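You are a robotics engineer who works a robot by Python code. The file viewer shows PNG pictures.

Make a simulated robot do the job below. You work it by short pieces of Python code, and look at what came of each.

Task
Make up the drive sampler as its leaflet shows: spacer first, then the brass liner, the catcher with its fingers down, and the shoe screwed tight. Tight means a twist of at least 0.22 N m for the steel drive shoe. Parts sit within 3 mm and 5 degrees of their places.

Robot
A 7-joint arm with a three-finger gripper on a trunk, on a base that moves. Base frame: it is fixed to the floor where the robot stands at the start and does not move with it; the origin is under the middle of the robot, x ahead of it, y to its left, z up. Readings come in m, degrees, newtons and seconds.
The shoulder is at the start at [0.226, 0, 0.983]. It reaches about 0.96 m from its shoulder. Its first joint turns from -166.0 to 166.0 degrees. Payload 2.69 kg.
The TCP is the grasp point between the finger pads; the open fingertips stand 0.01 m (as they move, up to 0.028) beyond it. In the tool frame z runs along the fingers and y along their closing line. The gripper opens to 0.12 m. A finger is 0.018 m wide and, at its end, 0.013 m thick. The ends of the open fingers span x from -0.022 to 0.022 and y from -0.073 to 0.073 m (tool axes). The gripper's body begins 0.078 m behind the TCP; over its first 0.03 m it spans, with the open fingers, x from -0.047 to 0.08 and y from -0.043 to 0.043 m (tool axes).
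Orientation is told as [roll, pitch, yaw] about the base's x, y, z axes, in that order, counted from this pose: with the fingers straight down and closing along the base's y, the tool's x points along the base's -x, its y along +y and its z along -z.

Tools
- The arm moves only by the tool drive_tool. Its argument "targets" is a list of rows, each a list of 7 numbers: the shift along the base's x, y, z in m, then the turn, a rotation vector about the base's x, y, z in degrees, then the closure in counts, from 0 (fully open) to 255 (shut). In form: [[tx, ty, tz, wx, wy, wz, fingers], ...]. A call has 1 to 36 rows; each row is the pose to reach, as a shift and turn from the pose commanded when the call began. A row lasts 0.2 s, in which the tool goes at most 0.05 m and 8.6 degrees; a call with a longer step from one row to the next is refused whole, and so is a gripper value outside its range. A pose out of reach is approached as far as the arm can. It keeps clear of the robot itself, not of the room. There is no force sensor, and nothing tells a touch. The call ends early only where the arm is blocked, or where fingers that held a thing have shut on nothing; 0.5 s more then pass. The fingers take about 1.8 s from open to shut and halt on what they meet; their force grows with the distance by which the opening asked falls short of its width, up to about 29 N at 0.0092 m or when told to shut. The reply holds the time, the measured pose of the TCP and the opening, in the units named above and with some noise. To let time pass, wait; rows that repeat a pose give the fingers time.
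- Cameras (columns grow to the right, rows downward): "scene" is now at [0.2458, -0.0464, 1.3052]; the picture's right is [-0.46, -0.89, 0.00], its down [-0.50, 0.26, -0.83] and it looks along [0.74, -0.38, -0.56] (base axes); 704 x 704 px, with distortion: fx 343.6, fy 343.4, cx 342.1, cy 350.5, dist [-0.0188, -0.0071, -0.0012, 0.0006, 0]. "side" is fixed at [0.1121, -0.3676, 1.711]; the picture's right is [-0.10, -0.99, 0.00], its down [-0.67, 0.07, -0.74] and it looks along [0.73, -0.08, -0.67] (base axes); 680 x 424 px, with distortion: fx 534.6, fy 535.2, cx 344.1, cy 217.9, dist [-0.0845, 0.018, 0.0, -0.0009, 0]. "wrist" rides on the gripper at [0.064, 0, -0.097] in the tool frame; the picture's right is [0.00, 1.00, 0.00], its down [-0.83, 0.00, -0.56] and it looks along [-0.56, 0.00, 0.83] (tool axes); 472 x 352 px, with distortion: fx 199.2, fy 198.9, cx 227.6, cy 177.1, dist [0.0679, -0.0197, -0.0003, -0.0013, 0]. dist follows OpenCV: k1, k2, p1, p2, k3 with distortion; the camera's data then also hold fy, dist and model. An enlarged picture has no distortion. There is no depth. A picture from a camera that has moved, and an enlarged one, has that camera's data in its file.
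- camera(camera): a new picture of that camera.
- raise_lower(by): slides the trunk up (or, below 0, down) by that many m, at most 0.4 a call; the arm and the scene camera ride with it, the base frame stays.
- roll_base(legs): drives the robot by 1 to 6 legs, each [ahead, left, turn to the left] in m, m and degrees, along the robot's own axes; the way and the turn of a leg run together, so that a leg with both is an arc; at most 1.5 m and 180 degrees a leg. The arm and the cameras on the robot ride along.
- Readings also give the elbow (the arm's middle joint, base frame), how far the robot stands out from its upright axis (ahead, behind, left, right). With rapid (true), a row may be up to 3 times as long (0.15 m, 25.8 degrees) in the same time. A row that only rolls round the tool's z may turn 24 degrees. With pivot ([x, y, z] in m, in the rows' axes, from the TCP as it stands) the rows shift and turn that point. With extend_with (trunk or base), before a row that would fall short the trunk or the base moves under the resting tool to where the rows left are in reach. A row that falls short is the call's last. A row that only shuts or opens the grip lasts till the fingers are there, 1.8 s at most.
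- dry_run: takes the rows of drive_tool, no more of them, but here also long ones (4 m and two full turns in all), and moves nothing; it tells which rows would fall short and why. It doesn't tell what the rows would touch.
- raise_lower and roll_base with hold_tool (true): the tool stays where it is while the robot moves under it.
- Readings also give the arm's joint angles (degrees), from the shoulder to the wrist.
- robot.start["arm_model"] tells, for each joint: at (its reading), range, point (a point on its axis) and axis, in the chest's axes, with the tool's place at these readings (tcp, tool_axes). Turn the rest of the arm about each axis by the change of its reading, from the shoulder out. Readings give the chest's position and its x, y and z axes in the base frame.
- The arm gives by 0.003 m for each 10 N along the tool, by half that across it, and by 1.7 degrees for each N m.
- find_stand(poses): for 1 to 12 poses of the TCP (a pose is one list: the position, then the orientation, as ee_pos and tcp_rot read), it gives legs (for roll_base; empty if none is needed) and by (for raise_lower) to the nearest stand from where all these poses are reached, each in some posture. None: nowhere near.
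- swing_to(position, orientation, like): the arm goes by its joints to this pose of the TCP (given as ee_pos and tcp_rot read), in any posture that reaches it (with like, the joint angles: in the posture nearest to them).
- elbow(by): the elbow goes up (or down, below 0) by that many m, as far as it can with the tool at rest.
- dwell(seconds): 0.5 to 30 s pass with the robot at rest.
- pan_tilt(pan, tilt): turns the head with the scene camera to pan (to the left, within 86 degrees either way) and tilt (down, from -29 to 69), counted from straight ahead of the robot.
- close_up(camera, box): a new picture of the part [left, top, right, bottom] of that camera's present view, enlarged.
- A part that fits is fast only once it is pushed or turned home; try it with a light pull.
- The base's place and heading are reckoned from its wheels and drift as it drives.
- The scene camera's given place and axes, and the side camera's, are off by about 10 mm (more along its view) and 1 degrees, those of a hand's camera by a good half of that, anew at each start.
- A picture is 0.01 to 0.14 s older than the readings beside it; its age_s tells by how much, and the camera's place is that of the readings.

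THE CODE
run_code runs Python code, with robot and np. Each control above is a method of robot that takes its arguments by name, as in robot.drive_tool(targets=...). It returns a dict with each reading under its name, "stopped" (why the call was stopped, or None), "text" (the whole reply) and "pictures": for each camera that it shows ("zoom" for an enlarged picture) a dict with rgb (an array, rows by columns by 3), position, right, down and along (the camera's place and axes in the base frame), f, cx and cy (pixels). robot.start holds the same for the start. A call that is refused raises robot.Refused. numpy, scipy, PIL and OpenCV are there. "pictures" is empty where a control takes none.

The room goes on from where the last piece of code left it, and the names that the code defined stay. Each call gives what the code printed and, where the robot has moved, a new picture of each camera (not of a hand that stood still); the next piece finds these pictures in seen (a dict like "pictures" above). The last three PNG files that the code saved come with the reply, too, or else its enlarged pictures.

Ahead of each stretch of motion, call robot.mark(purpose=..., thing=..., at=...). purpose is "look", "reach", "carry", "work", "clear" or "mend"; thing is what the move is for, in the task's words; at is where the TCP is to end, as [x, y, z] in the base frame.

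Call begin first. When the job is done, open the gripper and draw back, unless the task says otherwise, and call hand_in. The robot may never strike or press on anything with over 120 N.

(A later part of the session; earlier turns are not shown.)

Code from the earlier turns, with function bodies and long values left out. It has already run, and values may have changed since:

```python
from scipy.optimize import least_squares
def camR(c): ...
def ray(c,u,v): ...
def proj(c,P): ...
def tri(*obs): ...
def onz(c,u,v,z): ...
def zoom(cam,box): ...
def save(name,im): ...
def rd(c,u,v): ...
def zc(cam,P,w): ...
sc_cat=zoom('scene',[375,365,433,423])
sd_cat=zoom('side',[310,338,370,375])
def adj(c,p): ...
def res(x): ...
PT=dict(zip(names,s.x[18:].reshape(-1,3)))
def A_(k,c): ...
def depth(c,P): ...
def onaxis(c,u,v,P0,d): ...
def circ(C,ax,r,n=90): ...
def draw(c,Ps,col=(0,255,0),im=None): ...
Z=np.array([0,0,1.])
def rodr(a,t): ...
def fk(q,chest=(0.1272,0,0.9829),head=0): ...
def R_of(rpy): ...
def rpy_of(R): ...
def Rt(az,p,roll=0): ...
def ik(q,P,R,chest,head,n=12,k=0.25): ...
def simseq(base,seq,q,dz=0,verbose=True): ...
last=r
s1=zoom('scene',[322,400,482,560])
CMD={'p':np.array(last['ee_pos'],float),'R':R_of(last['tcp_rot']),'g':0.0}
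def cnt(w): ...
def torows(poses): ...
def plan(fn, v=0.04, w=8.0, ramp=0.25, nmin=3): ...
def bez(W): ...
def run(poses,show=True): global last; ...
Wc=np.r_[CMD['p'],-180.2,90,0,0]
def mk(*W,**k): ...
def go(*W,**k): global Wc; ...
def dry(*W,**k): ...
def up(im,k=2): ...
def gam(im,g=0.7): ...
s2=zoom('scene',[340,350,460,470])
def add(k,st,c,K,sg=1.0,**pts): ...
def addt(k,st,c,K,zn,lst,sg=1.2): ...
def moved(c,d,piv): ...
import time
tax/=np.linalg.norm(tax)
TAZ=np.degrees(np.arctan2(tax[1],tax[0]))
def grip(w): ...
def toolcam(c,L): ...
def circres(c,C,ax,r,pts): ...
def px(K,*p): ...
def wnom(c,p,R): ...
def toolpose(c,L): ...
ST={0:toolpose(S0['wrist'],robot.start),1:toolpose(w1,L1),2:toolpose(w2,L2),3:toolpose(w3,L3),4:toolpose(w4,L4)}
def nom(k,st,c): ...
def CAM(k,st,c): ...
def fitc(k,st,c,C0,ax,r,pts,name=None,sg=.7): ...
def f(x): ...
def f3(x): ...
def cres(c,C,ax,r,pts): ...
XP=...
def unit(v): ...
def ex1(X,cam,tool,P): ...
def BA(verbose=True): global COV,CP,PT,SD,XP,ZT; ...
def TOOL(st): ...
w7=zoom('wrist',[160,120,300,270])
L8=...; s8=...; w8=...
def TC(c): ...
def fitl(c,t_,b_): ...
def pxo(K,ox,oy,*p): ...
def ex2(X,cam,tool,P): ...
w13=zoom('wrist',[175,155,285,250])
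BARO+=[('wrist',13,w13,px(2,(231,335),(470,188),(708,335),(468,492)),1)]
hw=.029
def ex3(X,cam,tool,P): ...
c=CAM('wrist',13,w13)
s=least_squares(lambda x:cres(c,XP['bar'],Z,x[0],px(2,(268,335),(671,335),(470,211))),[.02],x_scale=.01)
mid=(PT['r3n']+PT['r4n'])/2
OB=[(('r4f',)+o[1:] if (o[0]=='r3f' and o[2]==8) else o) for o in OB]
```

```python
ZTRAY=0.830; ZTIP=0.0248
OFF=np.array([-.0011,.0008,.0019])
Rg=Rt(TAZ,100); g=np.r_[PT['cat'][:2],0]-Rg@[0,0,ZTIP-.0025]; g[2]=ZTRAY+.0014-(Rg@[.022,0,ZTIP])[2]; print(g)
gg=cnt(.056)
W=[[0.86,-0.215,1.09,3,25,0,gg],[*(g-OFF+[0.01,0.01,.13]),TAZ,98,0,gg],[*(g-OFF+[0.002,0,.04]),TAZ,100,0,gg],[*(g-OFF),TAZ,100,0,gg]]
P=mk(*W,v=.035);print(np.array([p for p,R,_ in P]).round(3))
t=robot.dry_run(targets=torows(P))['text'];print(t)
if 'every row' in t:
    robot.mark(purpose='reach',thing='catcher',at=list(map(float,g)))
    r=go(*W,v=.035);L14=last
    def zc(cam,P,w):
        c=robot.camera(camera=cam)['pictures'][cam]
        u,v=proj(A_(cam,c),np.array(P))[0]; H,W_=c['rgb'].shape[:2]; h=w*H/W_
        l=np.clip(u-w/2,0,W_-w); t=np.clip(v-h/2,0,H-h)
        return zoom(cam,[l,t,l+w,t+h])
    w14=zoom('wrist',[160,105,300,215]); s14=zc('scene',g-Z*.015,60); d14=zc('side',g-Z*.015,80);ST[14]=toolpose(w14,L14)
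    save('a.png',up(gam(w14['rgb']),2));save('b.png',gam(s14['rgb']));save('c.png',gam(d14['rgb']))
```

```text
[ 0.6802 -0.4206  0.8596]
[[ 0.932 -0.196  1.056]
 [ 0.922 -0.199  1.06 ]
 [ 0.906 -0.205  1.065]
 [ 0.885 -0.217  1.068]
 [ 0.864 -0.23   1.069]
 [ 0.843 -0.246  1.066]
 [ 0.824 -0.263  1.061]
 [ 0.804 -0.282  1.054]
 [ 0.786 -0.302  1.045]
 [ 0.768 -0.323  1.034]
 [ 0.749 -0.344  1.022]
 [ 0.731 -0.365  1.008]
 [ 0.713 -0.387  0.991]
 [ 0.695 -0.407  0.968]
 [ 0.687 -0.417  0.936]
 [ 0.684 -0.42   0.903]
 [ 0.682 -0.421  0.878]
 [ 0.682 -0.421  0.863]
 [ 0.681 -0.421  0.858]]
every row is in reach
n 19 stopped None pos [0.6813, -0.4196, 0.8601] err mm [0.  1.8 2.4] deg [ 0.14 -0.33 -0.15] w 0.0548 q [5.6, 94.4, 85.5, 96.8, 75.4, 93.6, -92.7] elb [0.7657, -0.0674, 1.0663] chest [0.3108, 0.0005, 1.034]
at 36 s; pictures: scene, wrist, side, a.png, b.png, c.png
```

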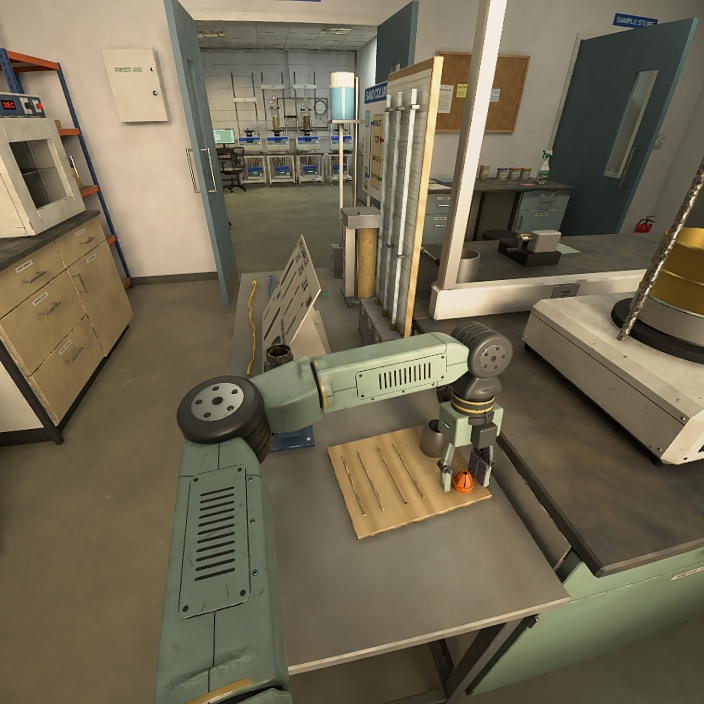

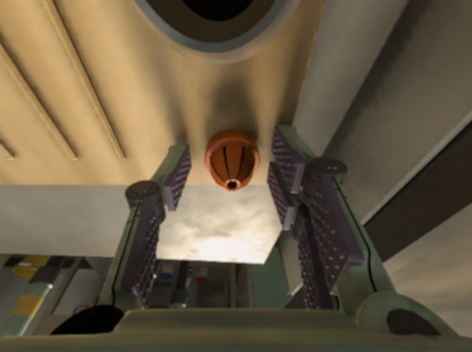

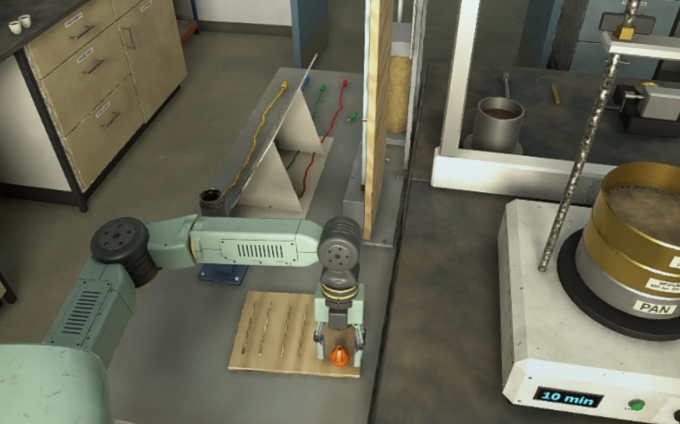

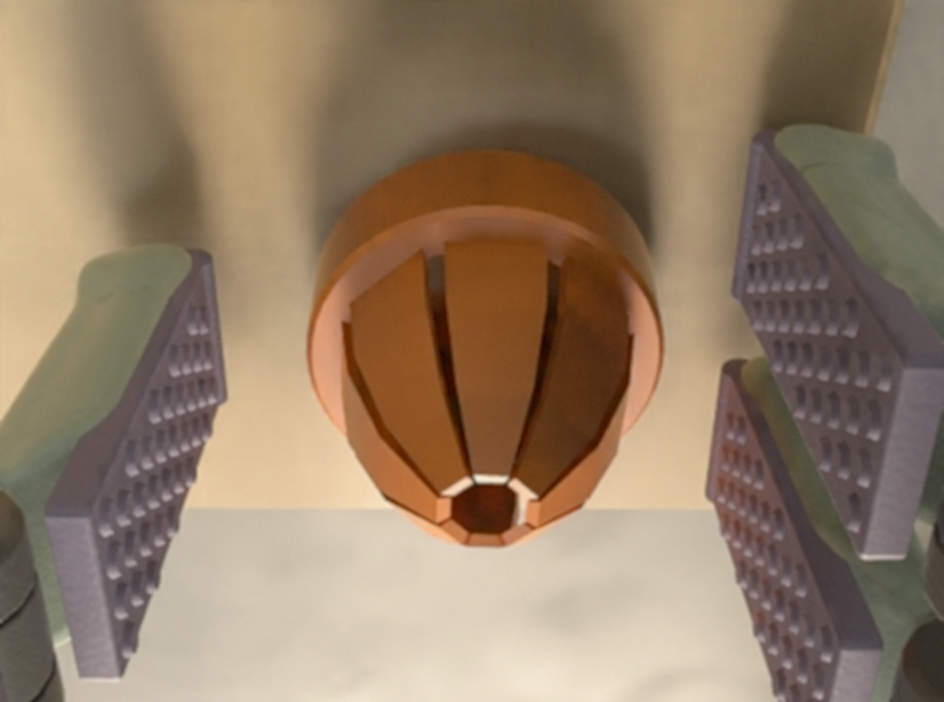

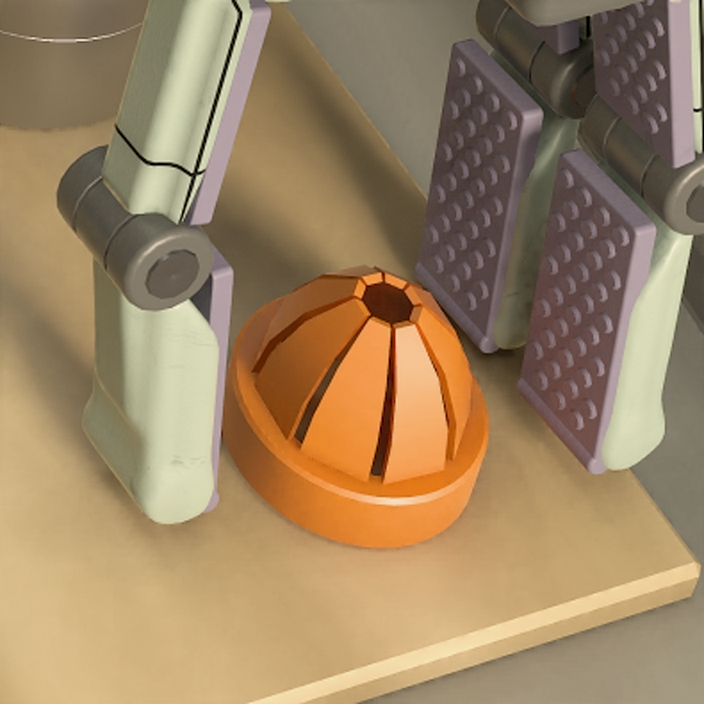

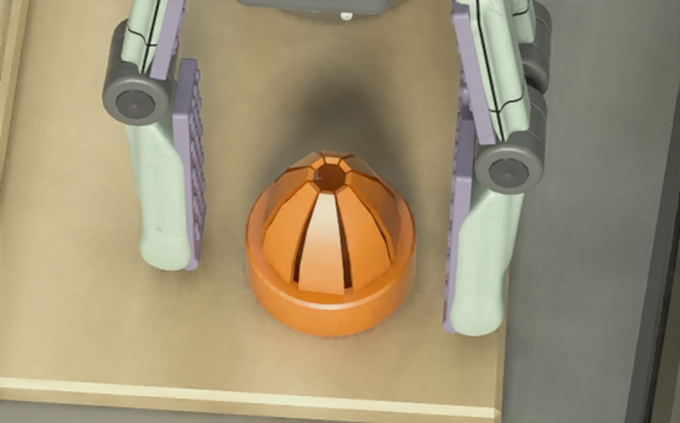

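```python
add('wrist',14,w14,2,cat=(487,513));add('scene',14,s14,1,cat=(387,302));add('side',14,d14,1,cat=(331,177))
def ex4(X,cam,tool,P):
    b=np.r_[P['cat'][:2],X['ca'][0]];rc,hc=X['ca'][1:]
    c=cam('wrist',14,w14);r=[cres(c,b,Z,rc,px(2,(486,149),(390,176),(585,177))),cres(c,b+Z*hc,Z,rc,px(2,(306,345),(665,348),(486,205)))]
    c=cam('scene',14,s14);r+=[cres(c,b,Z,rc,px(1,(380,548),(290,519),(450,526))),cres(c,b+Z*hc,Z,rc,px(1,(231,365),(489,425),(390,505)))]
    return np.concatenate(r)/1.3
EX=[ex1,ex2,ex3,ex4];BA(False)
cw,cs,cd=CAM('wrist',14,w14),CAM('scene',14,s14),CAM('side',14,d14)
b=np.r_[PT['cat'][:2],XP['ca'][0]];print(b,XP['ca'],PT['cat'])
Rtr=np.stack([tax,np.cross(Z,tax),Z],1);p0,R=TOOL(14)
for n,o in {'+22':[(cw,*px(2,(762,139))[0]),(cs,422,272)],'+4':[(cw,*px(2,(738,292))[0]),(cs,488,345)],'-4':[(cw,*px(2,(731,367))[0]),(cs,525,386)],'-22':[(cw,*px(2,(712,494))[0]),(cs,597,466),(cd,449,326)],'t-9':[(cw,*px(2,(221,396))[0]),(cs,212,503),(cd,192,265)]}.items():
    p,e=tri(*o);print(n,(Rtr.T@(p-b)*1000).round(1),'tool',(R.T@(p-p0)*1000).round(1),(e*1000).round(1))
```

```text
[ 0.6764 -0.4197  0.8303] [0.8303 0.0189 0.0105] [ 0.6764 -0.4197  0.8632]
+22 [ 21.4 -27.4   2. ] tool [21.4 28.5 24.1] [0.1 0.1]
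+4 [  4.9 -27.2   5. ] tool [ 4.7 28.4 24. ] [0.3 0.3]
-4 [ -4.  -27.4   6.5] tool [-4.3 28.6 24. ] [0.2 0.2]
-22 [-20.7 -26.9   9.8] tool [-21.3  28.1  23.6] [0.3 0.6 0.6]
t-9 [-7.9 30.1  7.3] tool [ -8.3 -28.9  24.1] [0.8 0.3 1.1]
at 36 s; pictures: none, as the robot has not moved
```

```python
r=grip(0.024)
w15=zoom('wrist',[160,105,300,215]); s15=zc('scene',g-Z*.015,60)
save('a.png',up(gam(w15['rgb']),2));save('b.png',gam(s15['rgb']))
```

```text
n 1 stopped None pos [0.6813, -0.4196, 0.8602] err mm [0.  1.8 2.5] deg [ 0.14 -0.33 -0.15] w 0.0369 q [5.5, 94.3, 85.5, 96.8, 75.4, 93.6, -92.7] elb [0.7657, -0.0674, 1.0663] chest [0.3108, 0.0005, 1.034]
at 37 s; pictures: scene, wrist, side, a.png, b.png
```

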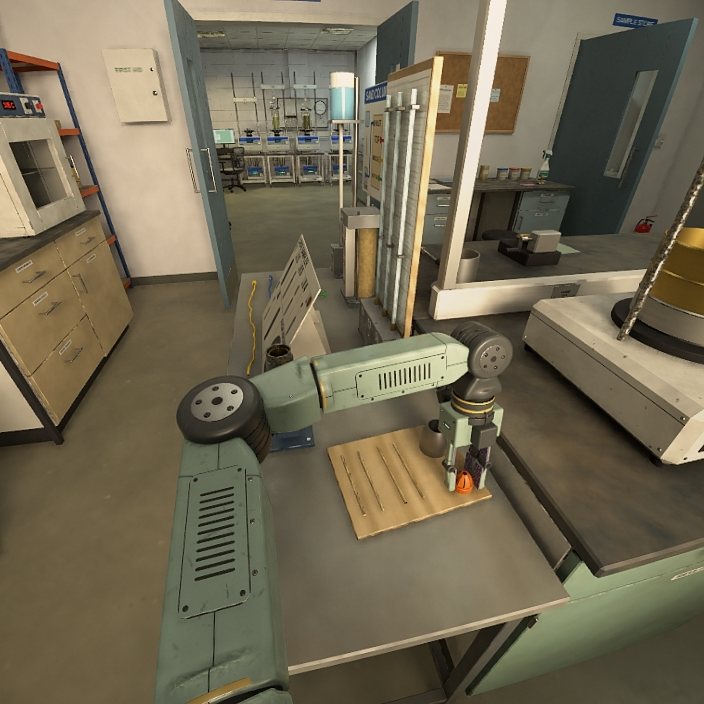

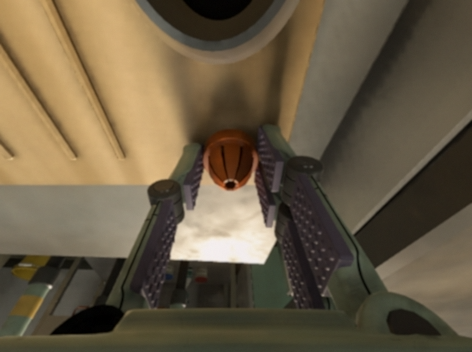

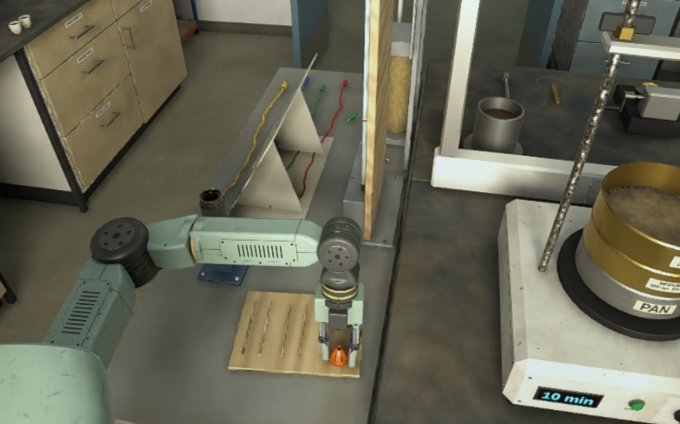

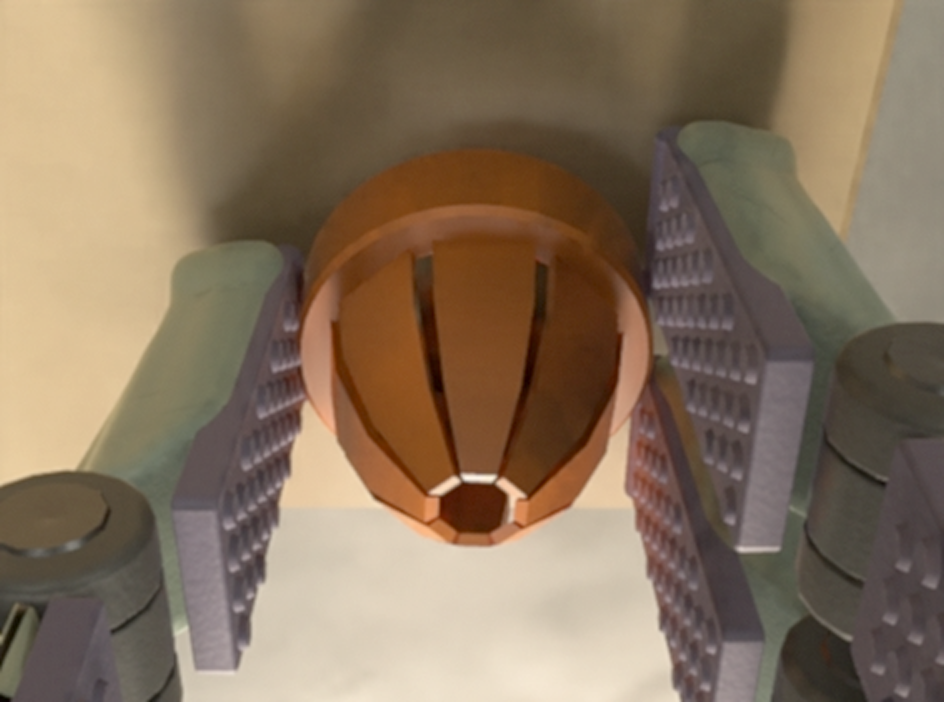

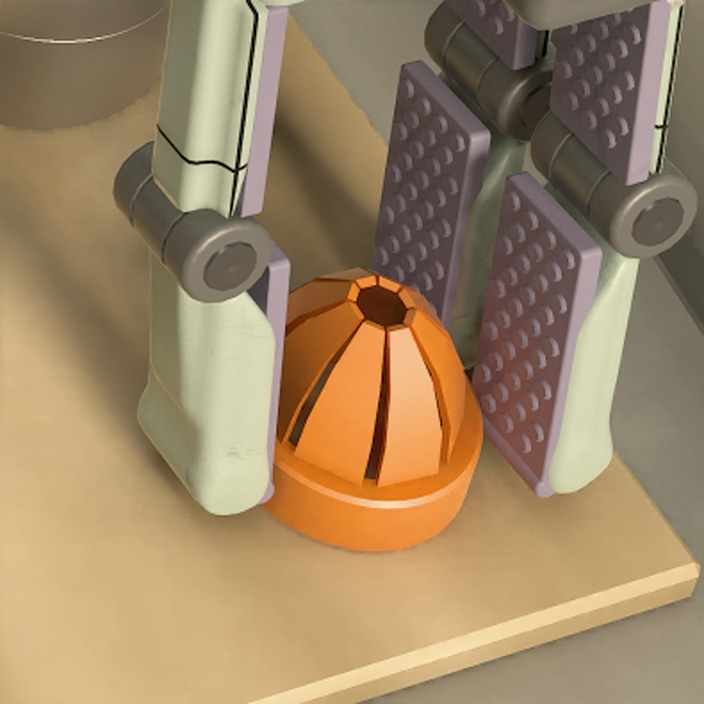

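```python
mid=(PT['r3n']+PT['r4n'])/2;left=np.cross(Z,tax);ZTRAY=.8303;ZTIP=.0255
E=21;Rl=Rt(TAZ,E);q_=mid+tax*.06-left*.0015
g=q_-Rl@[0,0,.023];g[2]=ZTRAY+.0018-(Rl@[-.022,0,ZTIP])[2];print(g);gg=Wc[6]
W=[[*(CMD['p']+[0,0.003,.045]),TAZ,97,0,gg],[*(g-OFF+[-.005,0,.05]),TAZ,E+8,0,gg],[*(g-OFF+[0,0,.015]),TAZ,E,0,gg],[*(g-OFF),TAZ,E,0,gg]]
P=mk(*W,v=.015,w=7.5);print(np.array([np.r_[p,p+R@[0,0,.025],(p+R@[-.047,0,-.08])[2],p+R@[.08,0,-.085]] for p,R,_ in P]).round(3))
t=robot.dry_run(targets=torows(P))['text'];print(t)
if 'every row' in t:
    robot.mark(purpose='carry',thing='catcher',at=list(map(float,g)))
    r=go(*W,v=.015,w=7.5);L16=last
    w16=zoom('wrist',[160,105,300,215]); s16=zc('scene',q_+Z*.015,80); d16=zc('side',q_+Z*.015,100);ST[16]=toolpose(w16,L16)
    save('a.png',up(gam(w16['rgb']),2));save('b.png',gam(s16['rgb']));save('c.png',gam(d16['rgb']))
```

```text
[ 0.728  -0.3349  0.8618]
[[ 0.681 -0.421  0.86   0.677 -0.42   0.835  0.947  0.773 -0.438  0.93 ]
 [ 0.681 -0.42   0.866  0.678 -0.42   0.841  0.952  0.772 -0.437  0.937]
 [ 0.682 -0.418  0.876  0.679 -0.418  0.851  0.961  0.771 -0.435  0.95 ]
 [ 0.685 -0.412  0.888  0.684 -0.412  0.863  0.97   0.766 -0.427  0.971]
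 [ 0.689 -0.403  0.898  0.692 -0.403  0.873  0.973  0.76  -0.416  0.99 ]
 [ 0.694 -0.394  0.903  0.7   -0.395  0.878  0.97   0.752 -0.405  1.003]
 [ 0.699 -0.385  0.905  0.707 -0.387  0.882  0.964  0.743 -0.393  1.013]
 [ 0.703 -0.376  0.906  0.715 -0.378  0.884  0.955  0.733 -0.381  1.019]
 [ 0.708 -0.367  0.907  0.722 -0.369  0.887  0.945  0.723 -0.37   1.023]
 [ 0.713 -0.358  0.907  0.73  -0.361  0.888  0.933  0.713 -0.358  1.023]
 [ 0.718 -0.349  0.906  0.736 -0.353  0.89   0.92   0.703 -0.347  1.021]
 [ 0.722 -0.341  0.902  0.743 -0.345  0.889  0.905  0.693 -0.336  1.015]
 [ 0.727 -0.336  0.893  0.749 -0.34   0.882  0.884  0.684 -0.328  1.001]
 [ 0.728 -0.336  0.878  0.751 -0.34   0.869  0.865  0.681 -0.327  0.985]
 [ 0.729 -0.336  0.868  0.752 -0.34   0.859  0.853  0.68  -0.327  0.974]
 [ 0.729 -0.336  0.862  0.752 -0.34   0.853  0.847  0.679 -0.326  0.967]
 [ 0.729 -0.336  0.86   0.752 -0.34   0.851  0.845  0.679 -0.326  0.965]]
every row is in reach
n 17 stopped None pos [0.7269, -0.3335, 0.8611] err mm [-2.2  2.2  1.2] deg [-0.11 -0.18 -0.1 ] w 0.0369 q [11.9, 111.6, 118.0, 138.1, 139.7, 110.5, -142.1] elb [0.739, -0.0991, 1.1499] chest [0.3109, 0.0005, 1.0341]
at 41 s; pictures: scene, wrist, side, a.png, b.png, c.png
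```

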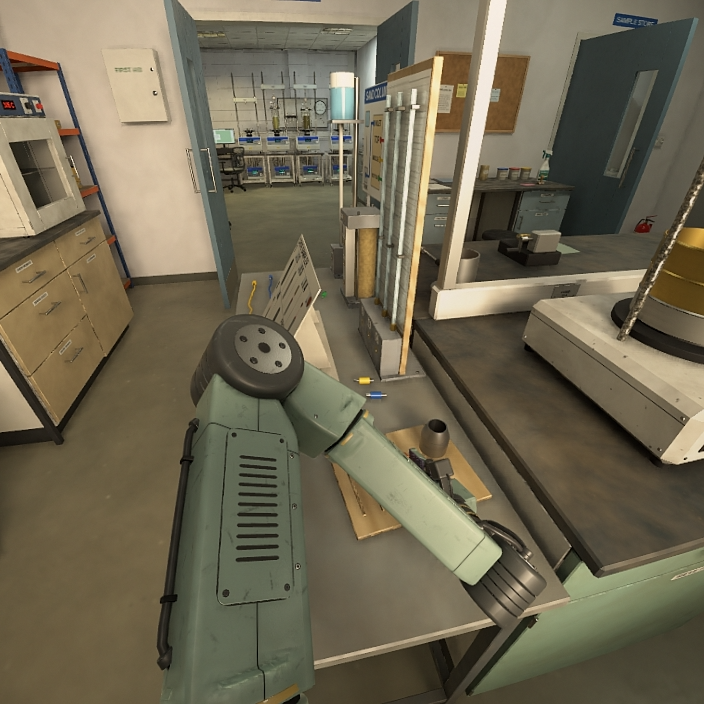

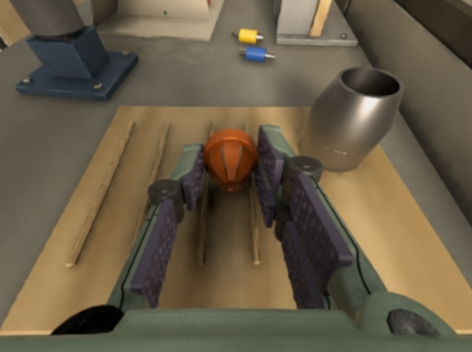

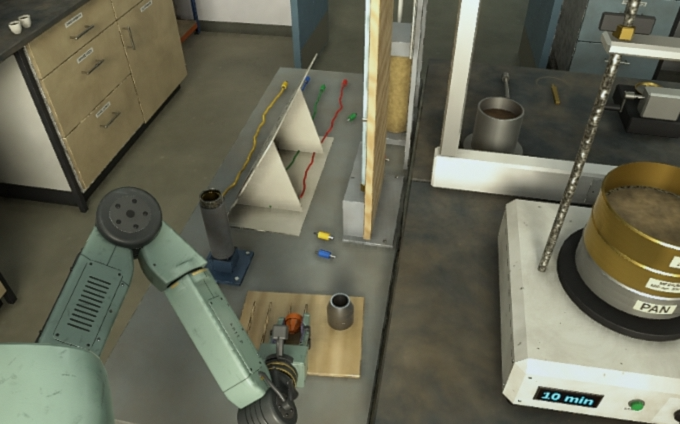

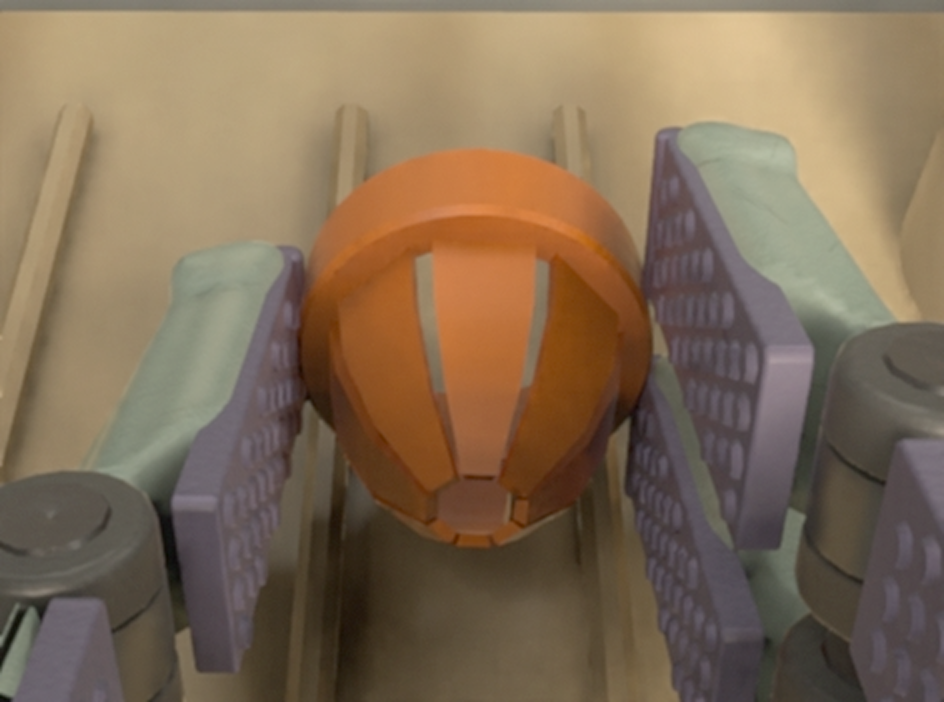

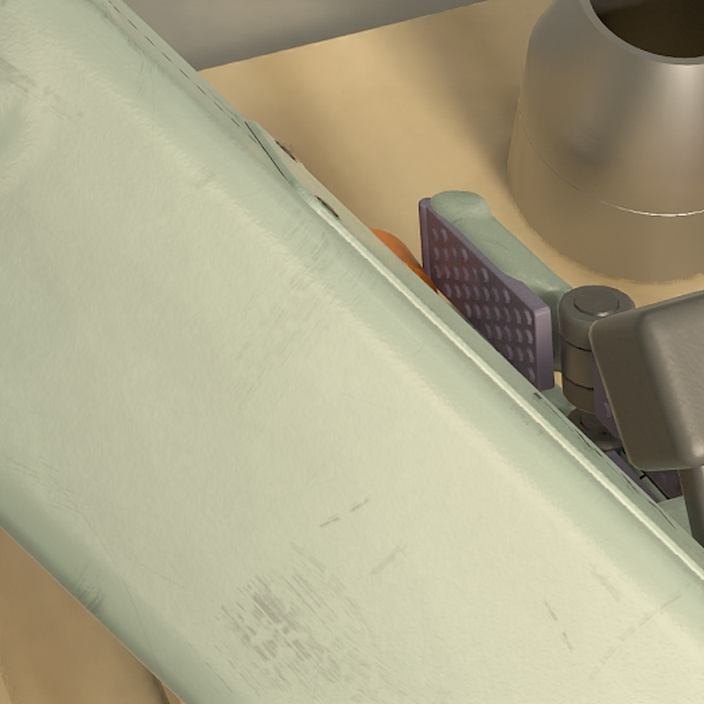

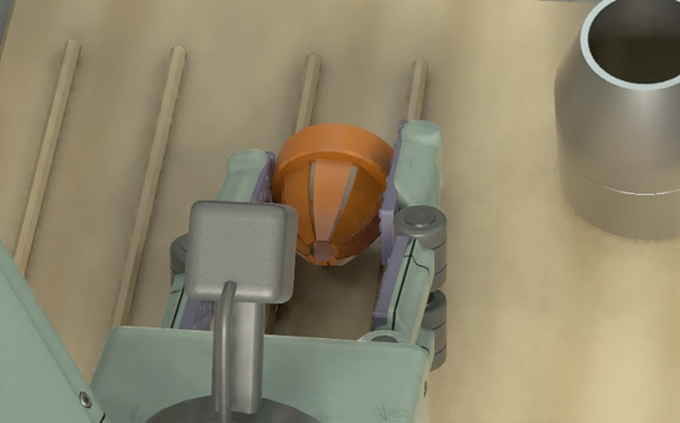

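```python
robot.mark(purpose='clear',thing='catcher',at=list(map(float,last['ee_pos'])))
r=grip(0.055);L17=last
w17=zoom('wrist',[160,105,300,215]); time.sleep(0.6); w17b=zoom('wrist',[160,105,300,215]); d17=zc('side',q_+Z*.015,70);ST[17]=toolpose(w17,L17)
save('a.png',up(gam(w17['rgb']),2));save('b.png',up(gam(w17b['rgb']),2));save('c.png',gam(d17['rgb']))
```

```text
n 1 stopped None pos [0.7268, -0.3336, 0.8611] err mm [-2.3  2.1  1.2] deg [-0.09 -0.09 -0.  ] w 0.055 q [11.9, 111.6, 118.0, 138.1, 139.7, 110.5, -142.1] elb [0.739, -0.0991, 1.1499] chest [0.3108, 0.0005, 1.0341]
at 42 s; pictures: scene, wrist, side, a.png, b.png, c.png
```

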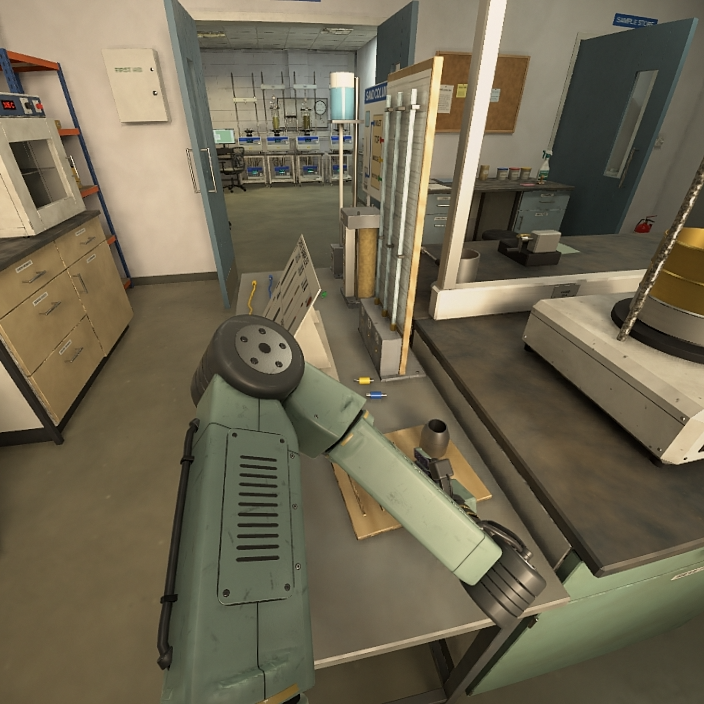

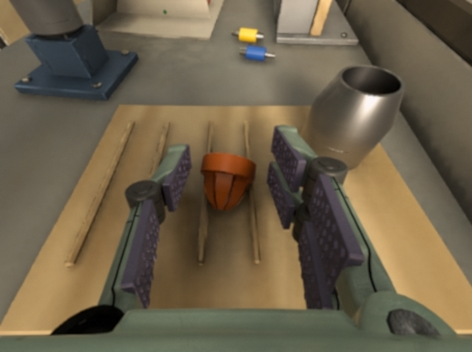

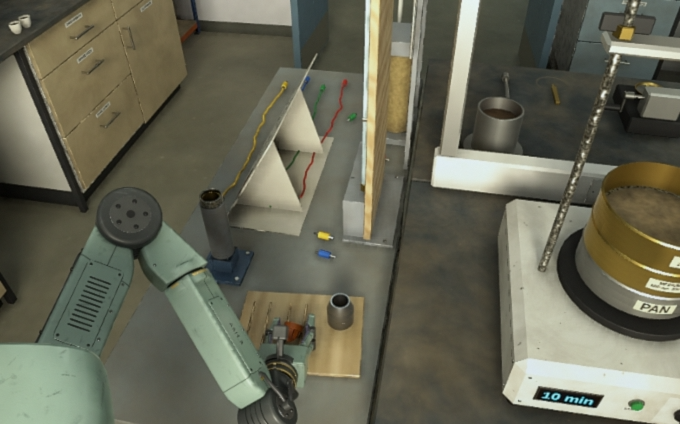

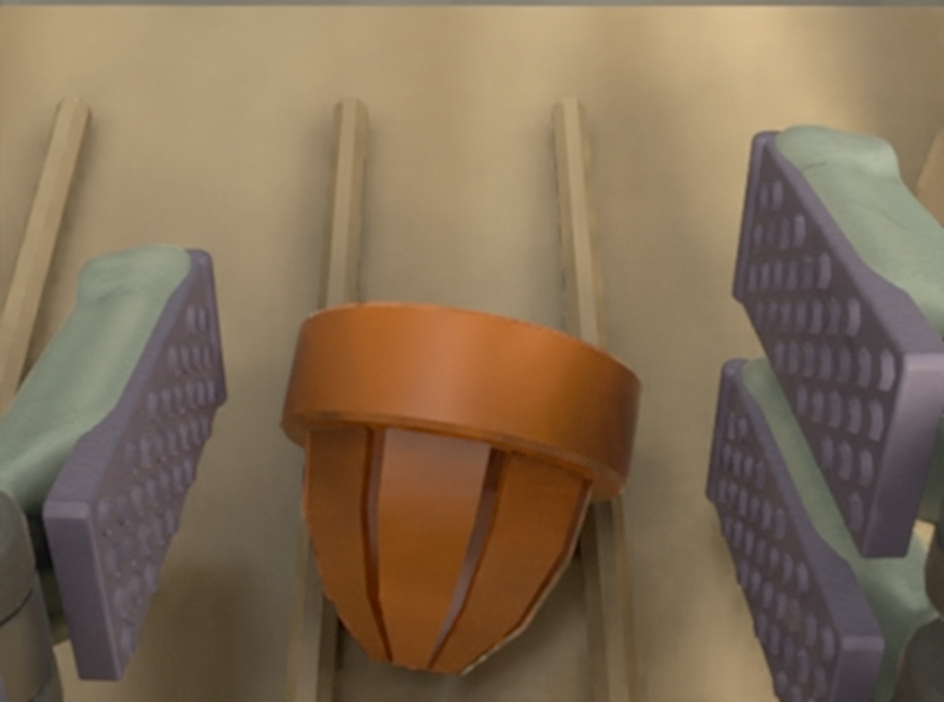

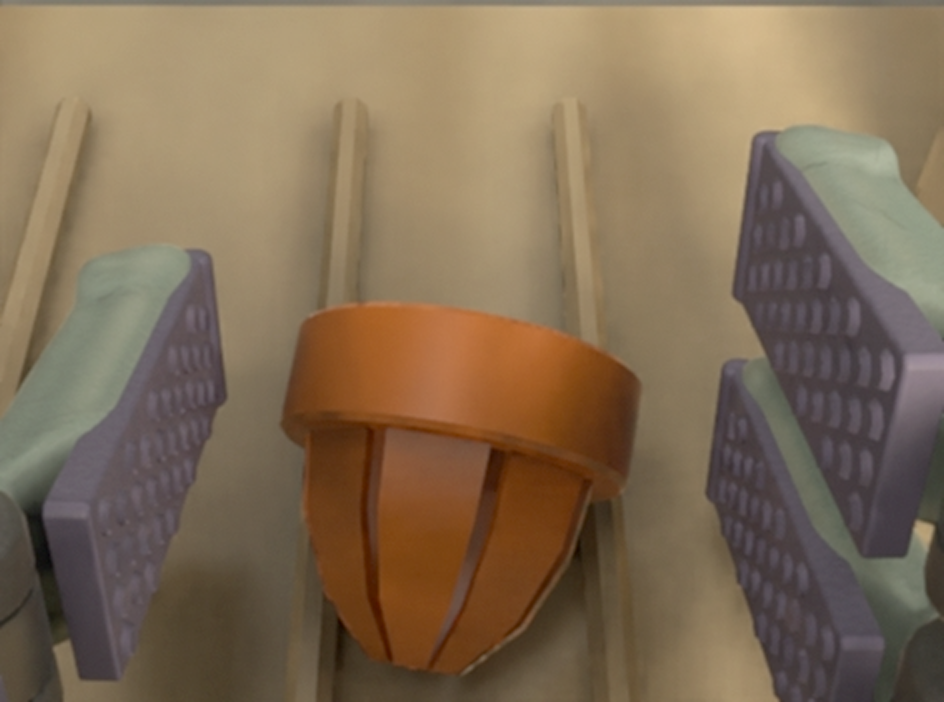

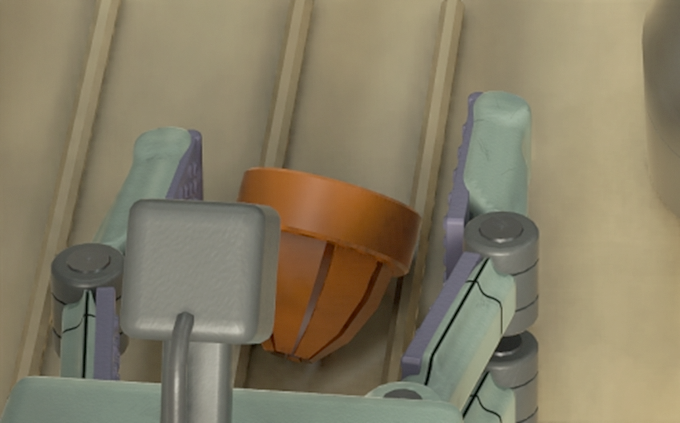

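```python
def dirv(az,el): az,el=np.radians([az,el]);return np.array([np.cos(el)*np.cos(az),np.cos(el)*np.sin(az),np.sin(el)])
def resect(k,st,lst):
    def f(d):
        SD[k,st]=d;return np.r_[np.concatenate([proj(CAM(k,st,c),PT[n])[0]-p[0] for c,n,p in lst]),d/np.r_[[.0008]*3,[.002]*3]]
    s=least_squares(f,np.zeros(6),x_scale=.01);SD[k,st]=s.x;print('resect',s.x,s.fun.round(1))
resect('wrist',17,[(w17,'r2f',px(2,(73,110))),(w17,'r3f',px(2,(351,112))),(w17,'r4f',px(2,(568,112)))])
cw,cd=CAM('wrist',17,w17),CAM('side',17,d17);RC,HC=.0188,.0104
def f(x):
    n=dirv(*x[3:5]);C=x[:3]-n*.0004;D=x[:3]-n*(HC-.0003)
    return np.r_[cres(cw,C,n,RC,px(2,(302,325),(380,302),(480,311),(580,341),(641,388))),cres(cw,D,n,RC,px(2,(282,420),(370,413),(470,428),(570,456),(625,488))),
      cres(cd,C,n,RC,px(1,(244,175),(280,167),(340,178),(400,201),(421,218))),cres(cd,D,n,RC,px(1,(290,228),(350,243),(408,270))),
      (D[2]-RC*np.cos(np.radians(x[4]))-ZTRAY)/.0005]
s=least_squares(f,[.74,-.335,.852,-25,30],x_scale=[.01,.01,.01,10,10]);print(s.x,s.fun.round(1));CT=s.x
n=dirv(*CT[3:]);Cs=[circ(CT[:3],n,RC),circ(CT[:3]-n*HC,n,RC),circ(CT[:3]-n*.033,n,.005)]
save('a.png',up(draw(cw,Cs),2));save('b.png',draw(cd,Cs))
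for p_ in (115,125,135):
  for az_ in (CT[3],TAZ):
    R=Rt(az_,p_);g=CT[:3]-n*.005-R@[0,0,.024]
    simseq((0.184,0.0035,0),[-10.6,('re',*g,az_,p_)],np.array(L8['joint angles']),dz=0.052)
    print(p_,az_,g,'wrist',g-R[:,2]*.235,'cam corner',g+R@[.08,.015,-.09],'body',g+R@[.025,.043,-.06], 'shoe top',PT['sht'])
```

```text
resect [ 0.0017 -0.001   0.0014 -0.0004 -0.001  -0.0005] [ 1.  -0.1 -0.3 -0.5 -0.3 -0.5  2.1 -1.2  1.7 -0.2 -0.5 -0.3]
[  0.7482  -0.338    0.8527 -24.1654  26.8606] [-2.4  1.5  4.1  3.9 -0.3  0.5 -4.5 -2.  -1.6  0.1  3.1  4.7  7.5  5.9  1.6 -2.8  0.2 -2.7  2.2]
re       [ -0. 102.  96.  84.  56.  98. -59.] marg 17 err 0.000 elbz 1.09 [ 0.76 -0.03  1.11]
115 -24.165409861070003 [ 0.7534 -0.3403  0.8722] wrist [ 0.844  -0.381   1.0852] cam corner [ 0.8481 -0.3993  0.92  ] body [ 0.7796 -0.3992  0.916 ] shoe top [ 0.7686 -0.4311  0.8876]
re       [ -4. 100.  94.  87.  56.  95. -72.] marg 20 err 0.000 elbz 1.09 [ 0.77 -0.    1.1 ]
115 -10.582944399671764 [ 0.7541 -0.338   0.8722] wrist [ 0.8517 -0.3563  1.0852] cam corner [ 0.86   -0.3731  0.92  ] body [ 0.7934 -0.3891  0.916 ] shoe top [ 0.7686 -0.4311  0.8876]
re       [  4. 102. 102.  74.  47. 104. -53.] marg 11 err 0.000 elbz 1.09 [ 0.76 -0.06  1.1 ]
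125 -24.165409861070003 [ 0.7567 -0.3418  0.8701] wrist [ 0.8796 -0.397   1.0626] cam corner [ 0.8574 -0.4035  0.898 ] body [ 0.7891 -0.4035  0.9049] shoe top [ 0.7686 -0.4311  0.8876]
re       [ -1. 100.  98.  78.  47.  99. -66.] marg 16 err 0.000 elbz 1.09 [ 0.77 -0.02  1.09]
125 -10.582944399671764 [ 0.7576 -0.3387  0.8701] wrist [ 0.8901 -0.3635  1.0626] cam corner [ 0.87  -0.375  0.898] body [ 0.8037 -0.3911  0.9049] shoe top [ 0.7686 -0.4311  0.8876]
re       [ 10. 101. 109.  63.  39. 111. -48.] marg 4 err 0.000 elbz 1.08 [ 0.76 -0.09  1.09]
135 -24.165409861070003 [ 0.7596 -0.3431  0.8674] wrist [ 0.9112 -0.4112  1.0336] cam corner [ 0.8631 -0.406   0.8745] body [ 0.7968 -0.407   0.8922] shoe top [ 0.7686 -0.4311  0.8876]
re       [  3.  98. 103.  69.  39. 105. -61.] marg 10 err 0.000 elbz 1.08 [ 0.77 -0.05  1.08]
135 -10.582944399671764 [ 0.7608 -0.3393  0.8674] wrist [ 0.9241 -0.3698  1.0336] cam corner [ 0.8762 -0.3761  0.8745] body [ 0.812  -0.3926  0.8922] shoe top [ 0.7686 -0.4311  0.8876]
at 42 s; pictures: a.png, b.png
```

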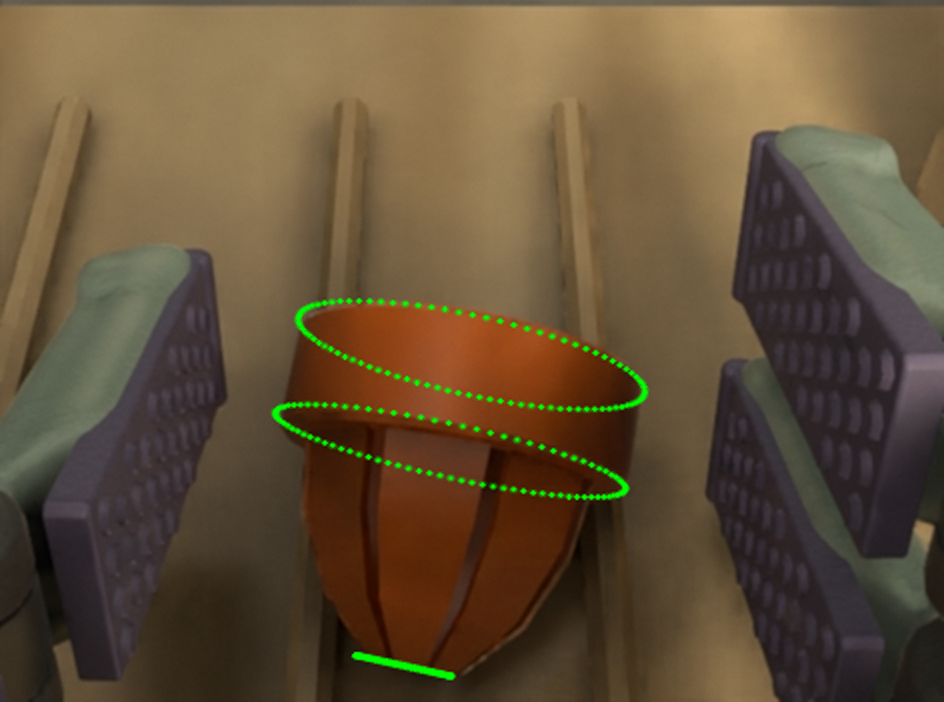

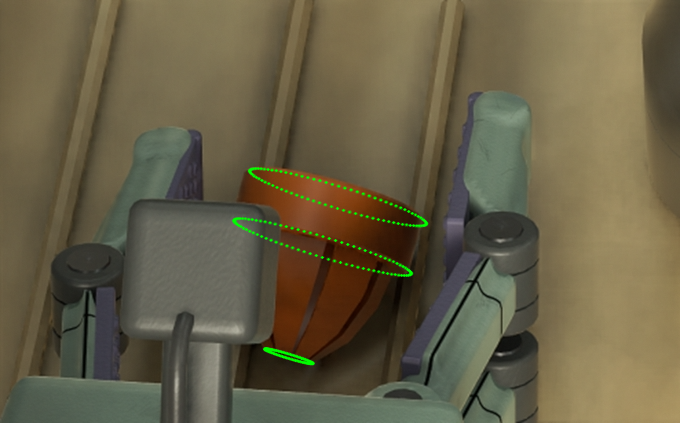

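```python
def f(x):
    n=dirv(*x[3:5]);C=x[:3]-n*.0004;D=x[:3]-n*(HC-.0006)
    return np.r_[circres(cw,C,n,RC-.0003,px(2,(302,325),(380,302),(480,311),(580,341),(641,388))),circres(cw,D,n,RC,px(2,(282,420),(370,410),(470,425),(570,453),(625,488))),
      circres(cd,C,n,RC-.0003,px(1,(244,175),(280,167),(340,178),(400,201),(421,218))+x[5:7]),circres(cd,D,n,RC,px(1,(290,228),(350,243),(408,270))+x[5:7]),x[5:7]/4,
      (D[2]-RC*np.cos(np.radians(x[4]))-ZTRAY)/.0005]
s=least_squares(f,[.748,-.338,.852,-23,22,0,0],x_scale=[.01,.01,.01,10,10,10,10]);print(s.x,s.fun.round(1));CT=s.x[:5];n=dirv(*CT[3:])
def box(x,y,z,n=5): return np.stack(np.meshgrid(np.linspace(*x,n),np.linspace(*y,n),np.linspace(*z,n)),-1).reshape(-1,3)
def gpts(w):
    h=w/2
    return np.vstack([box((-.022,.022),(h,h+.014),(-.01,.026)),box((-.009,.009),(-h-.014,-h),(-.01,.026)),box((-.024,.024),(h,h+.021),(-.065,-.005)),box((-.011,.011),(-h-.021,-h),(-.065,-.005)),box((-.026,.026),(-.044,.044),(-.125,-.065)),box((-.047,-.02),(-.02,.02),(-.12,-.078)),box((.045,.085),(-.015,.015),(-.125,-.078))])
def shoedist(Q):
    r=np.linalg.norm(Q[:,:2]-PT['sht'][:2],axis=1);h=Q[:,2]-ZTRAY
    hs=np.linspace(0,.058,30);rs=np.interp(hs,[0,.036,.058],[.027,.027,.019])
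    return np.sqrt(np.maximum(r[:,None]-rs,0)**2+(h[:,None]-hs)**2).min()
P2=128;AZ2=CT[3];gg=cnt(.055)
R=Rt(AZ2,P2);g=CT[:3]-n*.004-R@[0,0,ZTIP];print(g)
piv=CT[:3]+Z*.02
W=[[*(piv-Rt(TAZ,35)@[0,0,.024]-OFF),TAZ,35,0,gg],[*(piv-Rt(-18,105)@[0,0,.024]-OFF),-18,105,0,gg],[*(g-OFF),AZ2,P2,0,gg]]
P=mk(*W,v=.015,w=7.5);G=gpts(.055);q=np.array(last['joint angles'])
for p,R_,_ in P:
    Q=p+OFF+G@R_.T;q,e,pts=ik(q,p,R_,last['chest position'],-.2,n=8)
    seg=np.linspace(pts[3],pts[5],30);dd=np.sqrt(((seg[:,:2]-XP['bar'][:2])**2).sum(1)+np.maximum(seg[:,2]-XP['bar'][2],0)**2).min()
    print(p.round(3),'shoe %.3f low %.4f forearm-barrel %.3f'%(shoedist(Q),Q[:,2].min()-ZTRAY,dd),q.round(0))
print(robot.dry_run(targets=torows(P))['text'])
```

```text
[  0.7477  -0.338    0.8528 -22.2998  25.8773   3.59     3.9076] [ 0.6 -3.2 -4.4 -3.   0.8  0.7  2.9  3.   3.8 -0.2 -2.4 -4.3 -6.6 -4.2 -0.5  6.6  5.4 -2.   0.9  1.   2.7]
[ 0.7589 -0.3426  0.8712]
[ 0.729 -0.336  0.862] shoe 0.026 low 0.0031 forearm-barrel 0.260 [  11.  112.  117.  138.  139.  109. -141.]
[ 0.729 -0.336  0.866] shoe 0.027 low 0.0068 forearm-barrel 0.263 [   8.  112.  113.  138.  137.  107. -138.]
[ 0.73  -0.336  0.872] shoe 0.027 low 0.0115 forearm-barrel 0.268 [   4.  111.  108.  138.  133.  104. -133.]
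[ 0.732 -0.336  0.878] shoe 0.027 low 0.0161 forearm-barrel 0.273 [  -1.  109.  101.  137.  127.  100. -127.]
[ 0.734 -0.336  0.882] shoe 0.026 low 0.0198 forearm-barrel 0.275 [  -5.  108.   95.  135.  121.   96. -120.]
[ 0.736 -0.337  0.885] shoe 0.025 low 0.0229 forearm-barrel 0.273 [  -8.  106.   91.  132.  113.   93. -113.]
[ 0.738 -0.337  0.887] shoe 0.024 low 0.0256 forearm-barrel 0.266 [ -10.  104.   87.  128.  106.   91. -106.]
[ 0.741 -0.338  0.889] shoe 0.022 low 0.0281 forearm-barrel 0.256 [ -11.  103.   85.  123.   99.   90. -100.]
[ 0.744 -0.338  0.89 ] shoe 0.021 low 0.0306 forearm-barrel 0.243 [-11. 102.  84. 118.  92.  90. -93.]
[ 0.746 -0.339  0.89 ] shoe 0.020 low 0.0330 forearm-barrel 0.227 [-10. 102.  84. 113.  85.  91. -87.]
[ 0.749 -0.34   0.89 ] shoe 0.021 low 0.0351 forearm-barrel 0.210 [ -9. 101.  85. 107.  78.  92. -82.]
[ 0.751 -0.34   0.888] shoe 0.020 low 0.0313 forearm-barrel 0.192 [ -8. 101.  86. 100.  72.  93. -76.]
[ 0.754 -0.341  0.886] shoe 0.017 low 0.0268 forearm-barrel 0.175 [ -6. 101.  89.  94.  65.  95. -71.]
[ 0.756 -0.342  0.882] shoe 0.014 low 0.0215 forearm-barrel 0.158 [ -3. 101.  92.  87.  59.  98. -65.]
[ 0.758 -0.342  0.878] shoe 0.011 low 0.0158 forearm-barrel 0.144 [ -0. 101.  96.  80.  53. 101. -60.]
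[ 0.759 -0.343  0.873] shoe 0.009 low 0.0111 forearm-barrel 0.137 [  2. 102. 100.  75.  48. 103. -56.]
[ 0.76  -0.343  0.87 ] shoe 0.007 low 0.0080 forearm-barrel 0.134 [  4. 102. 103.  72.  45. 105. -54.]
[ 0.76  -0.343  0.869] shoe 0.007 low 0.0069 forearm-barrel 0.134 [  5. 103. 105.  71.  44. 105. -52.]
every row is in reach
at 42 s; pictures: scene, wrist, side
```

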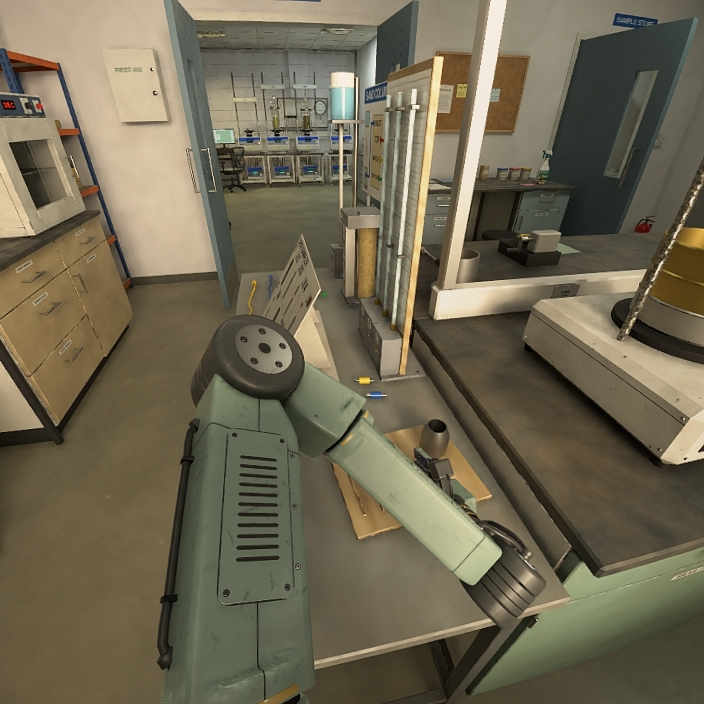

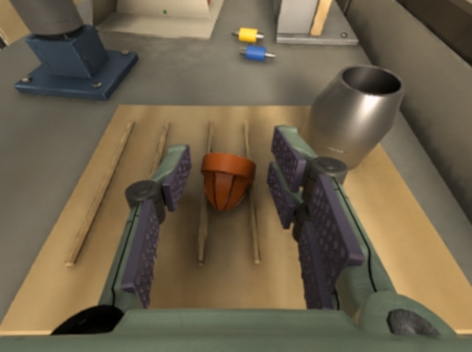

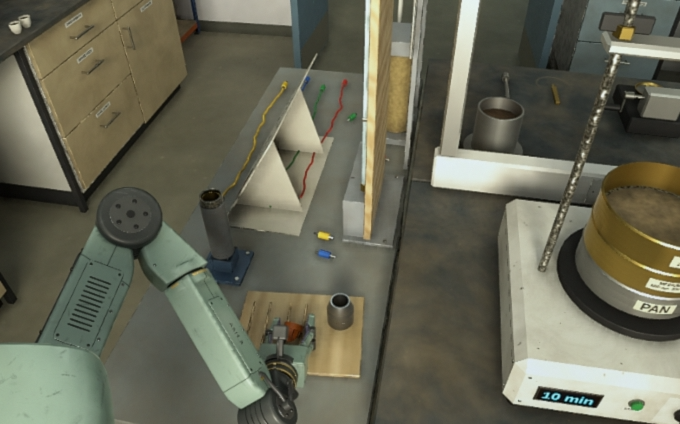

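```python
P2=127;AZ2=-20
R=Rt(AZ2,P2);g=CT[:3]-n*.004-R@[0,0,ZTIP]
W=[[*(piv-Rt(TAZ,35)@[0,0,.024]-OFF),TAZ,35,0,gg],[*(piv-Rt(-16,105)@[0,0,.024]-OFF),-16,105,0,gg],[*(g-OFF),AZ2,P2,0,gg]]
robot.mark(purpose='reach',thing='catcher',at=list(map(float,g)))
r=go(*W,v=.015,w=7.5);L18=last
w18=zoom('wrist',[160,95,300,205]); s18=zc('scene',CT[:3]-n*.01,60); d18=zc('side',CT[:3]-n*.01,80);ST[18]=toolpose(w18,L18)
save('a.png',up(gam(w18['rgb']),2));save('b.png',gam(s18['rgb']));save('c.png',gam(d18['rgb']))
```

```text
n 18 stopped None pos [0.759, -0.3439, 0.8718] err mm [-0.9 -1.2  2.2] deg [-0.15  0.05  0.12] w 0.055 q [2.6, 98.3, 97.5, 73.3, 48.8, 106.0, -58.3] elb [0.765, -0.0509, 1.0806] chest [0.3117, 0.0004, 1.036]
at 46 s; pictures: scene, wrist, side, a.png, b.png, c.png
```

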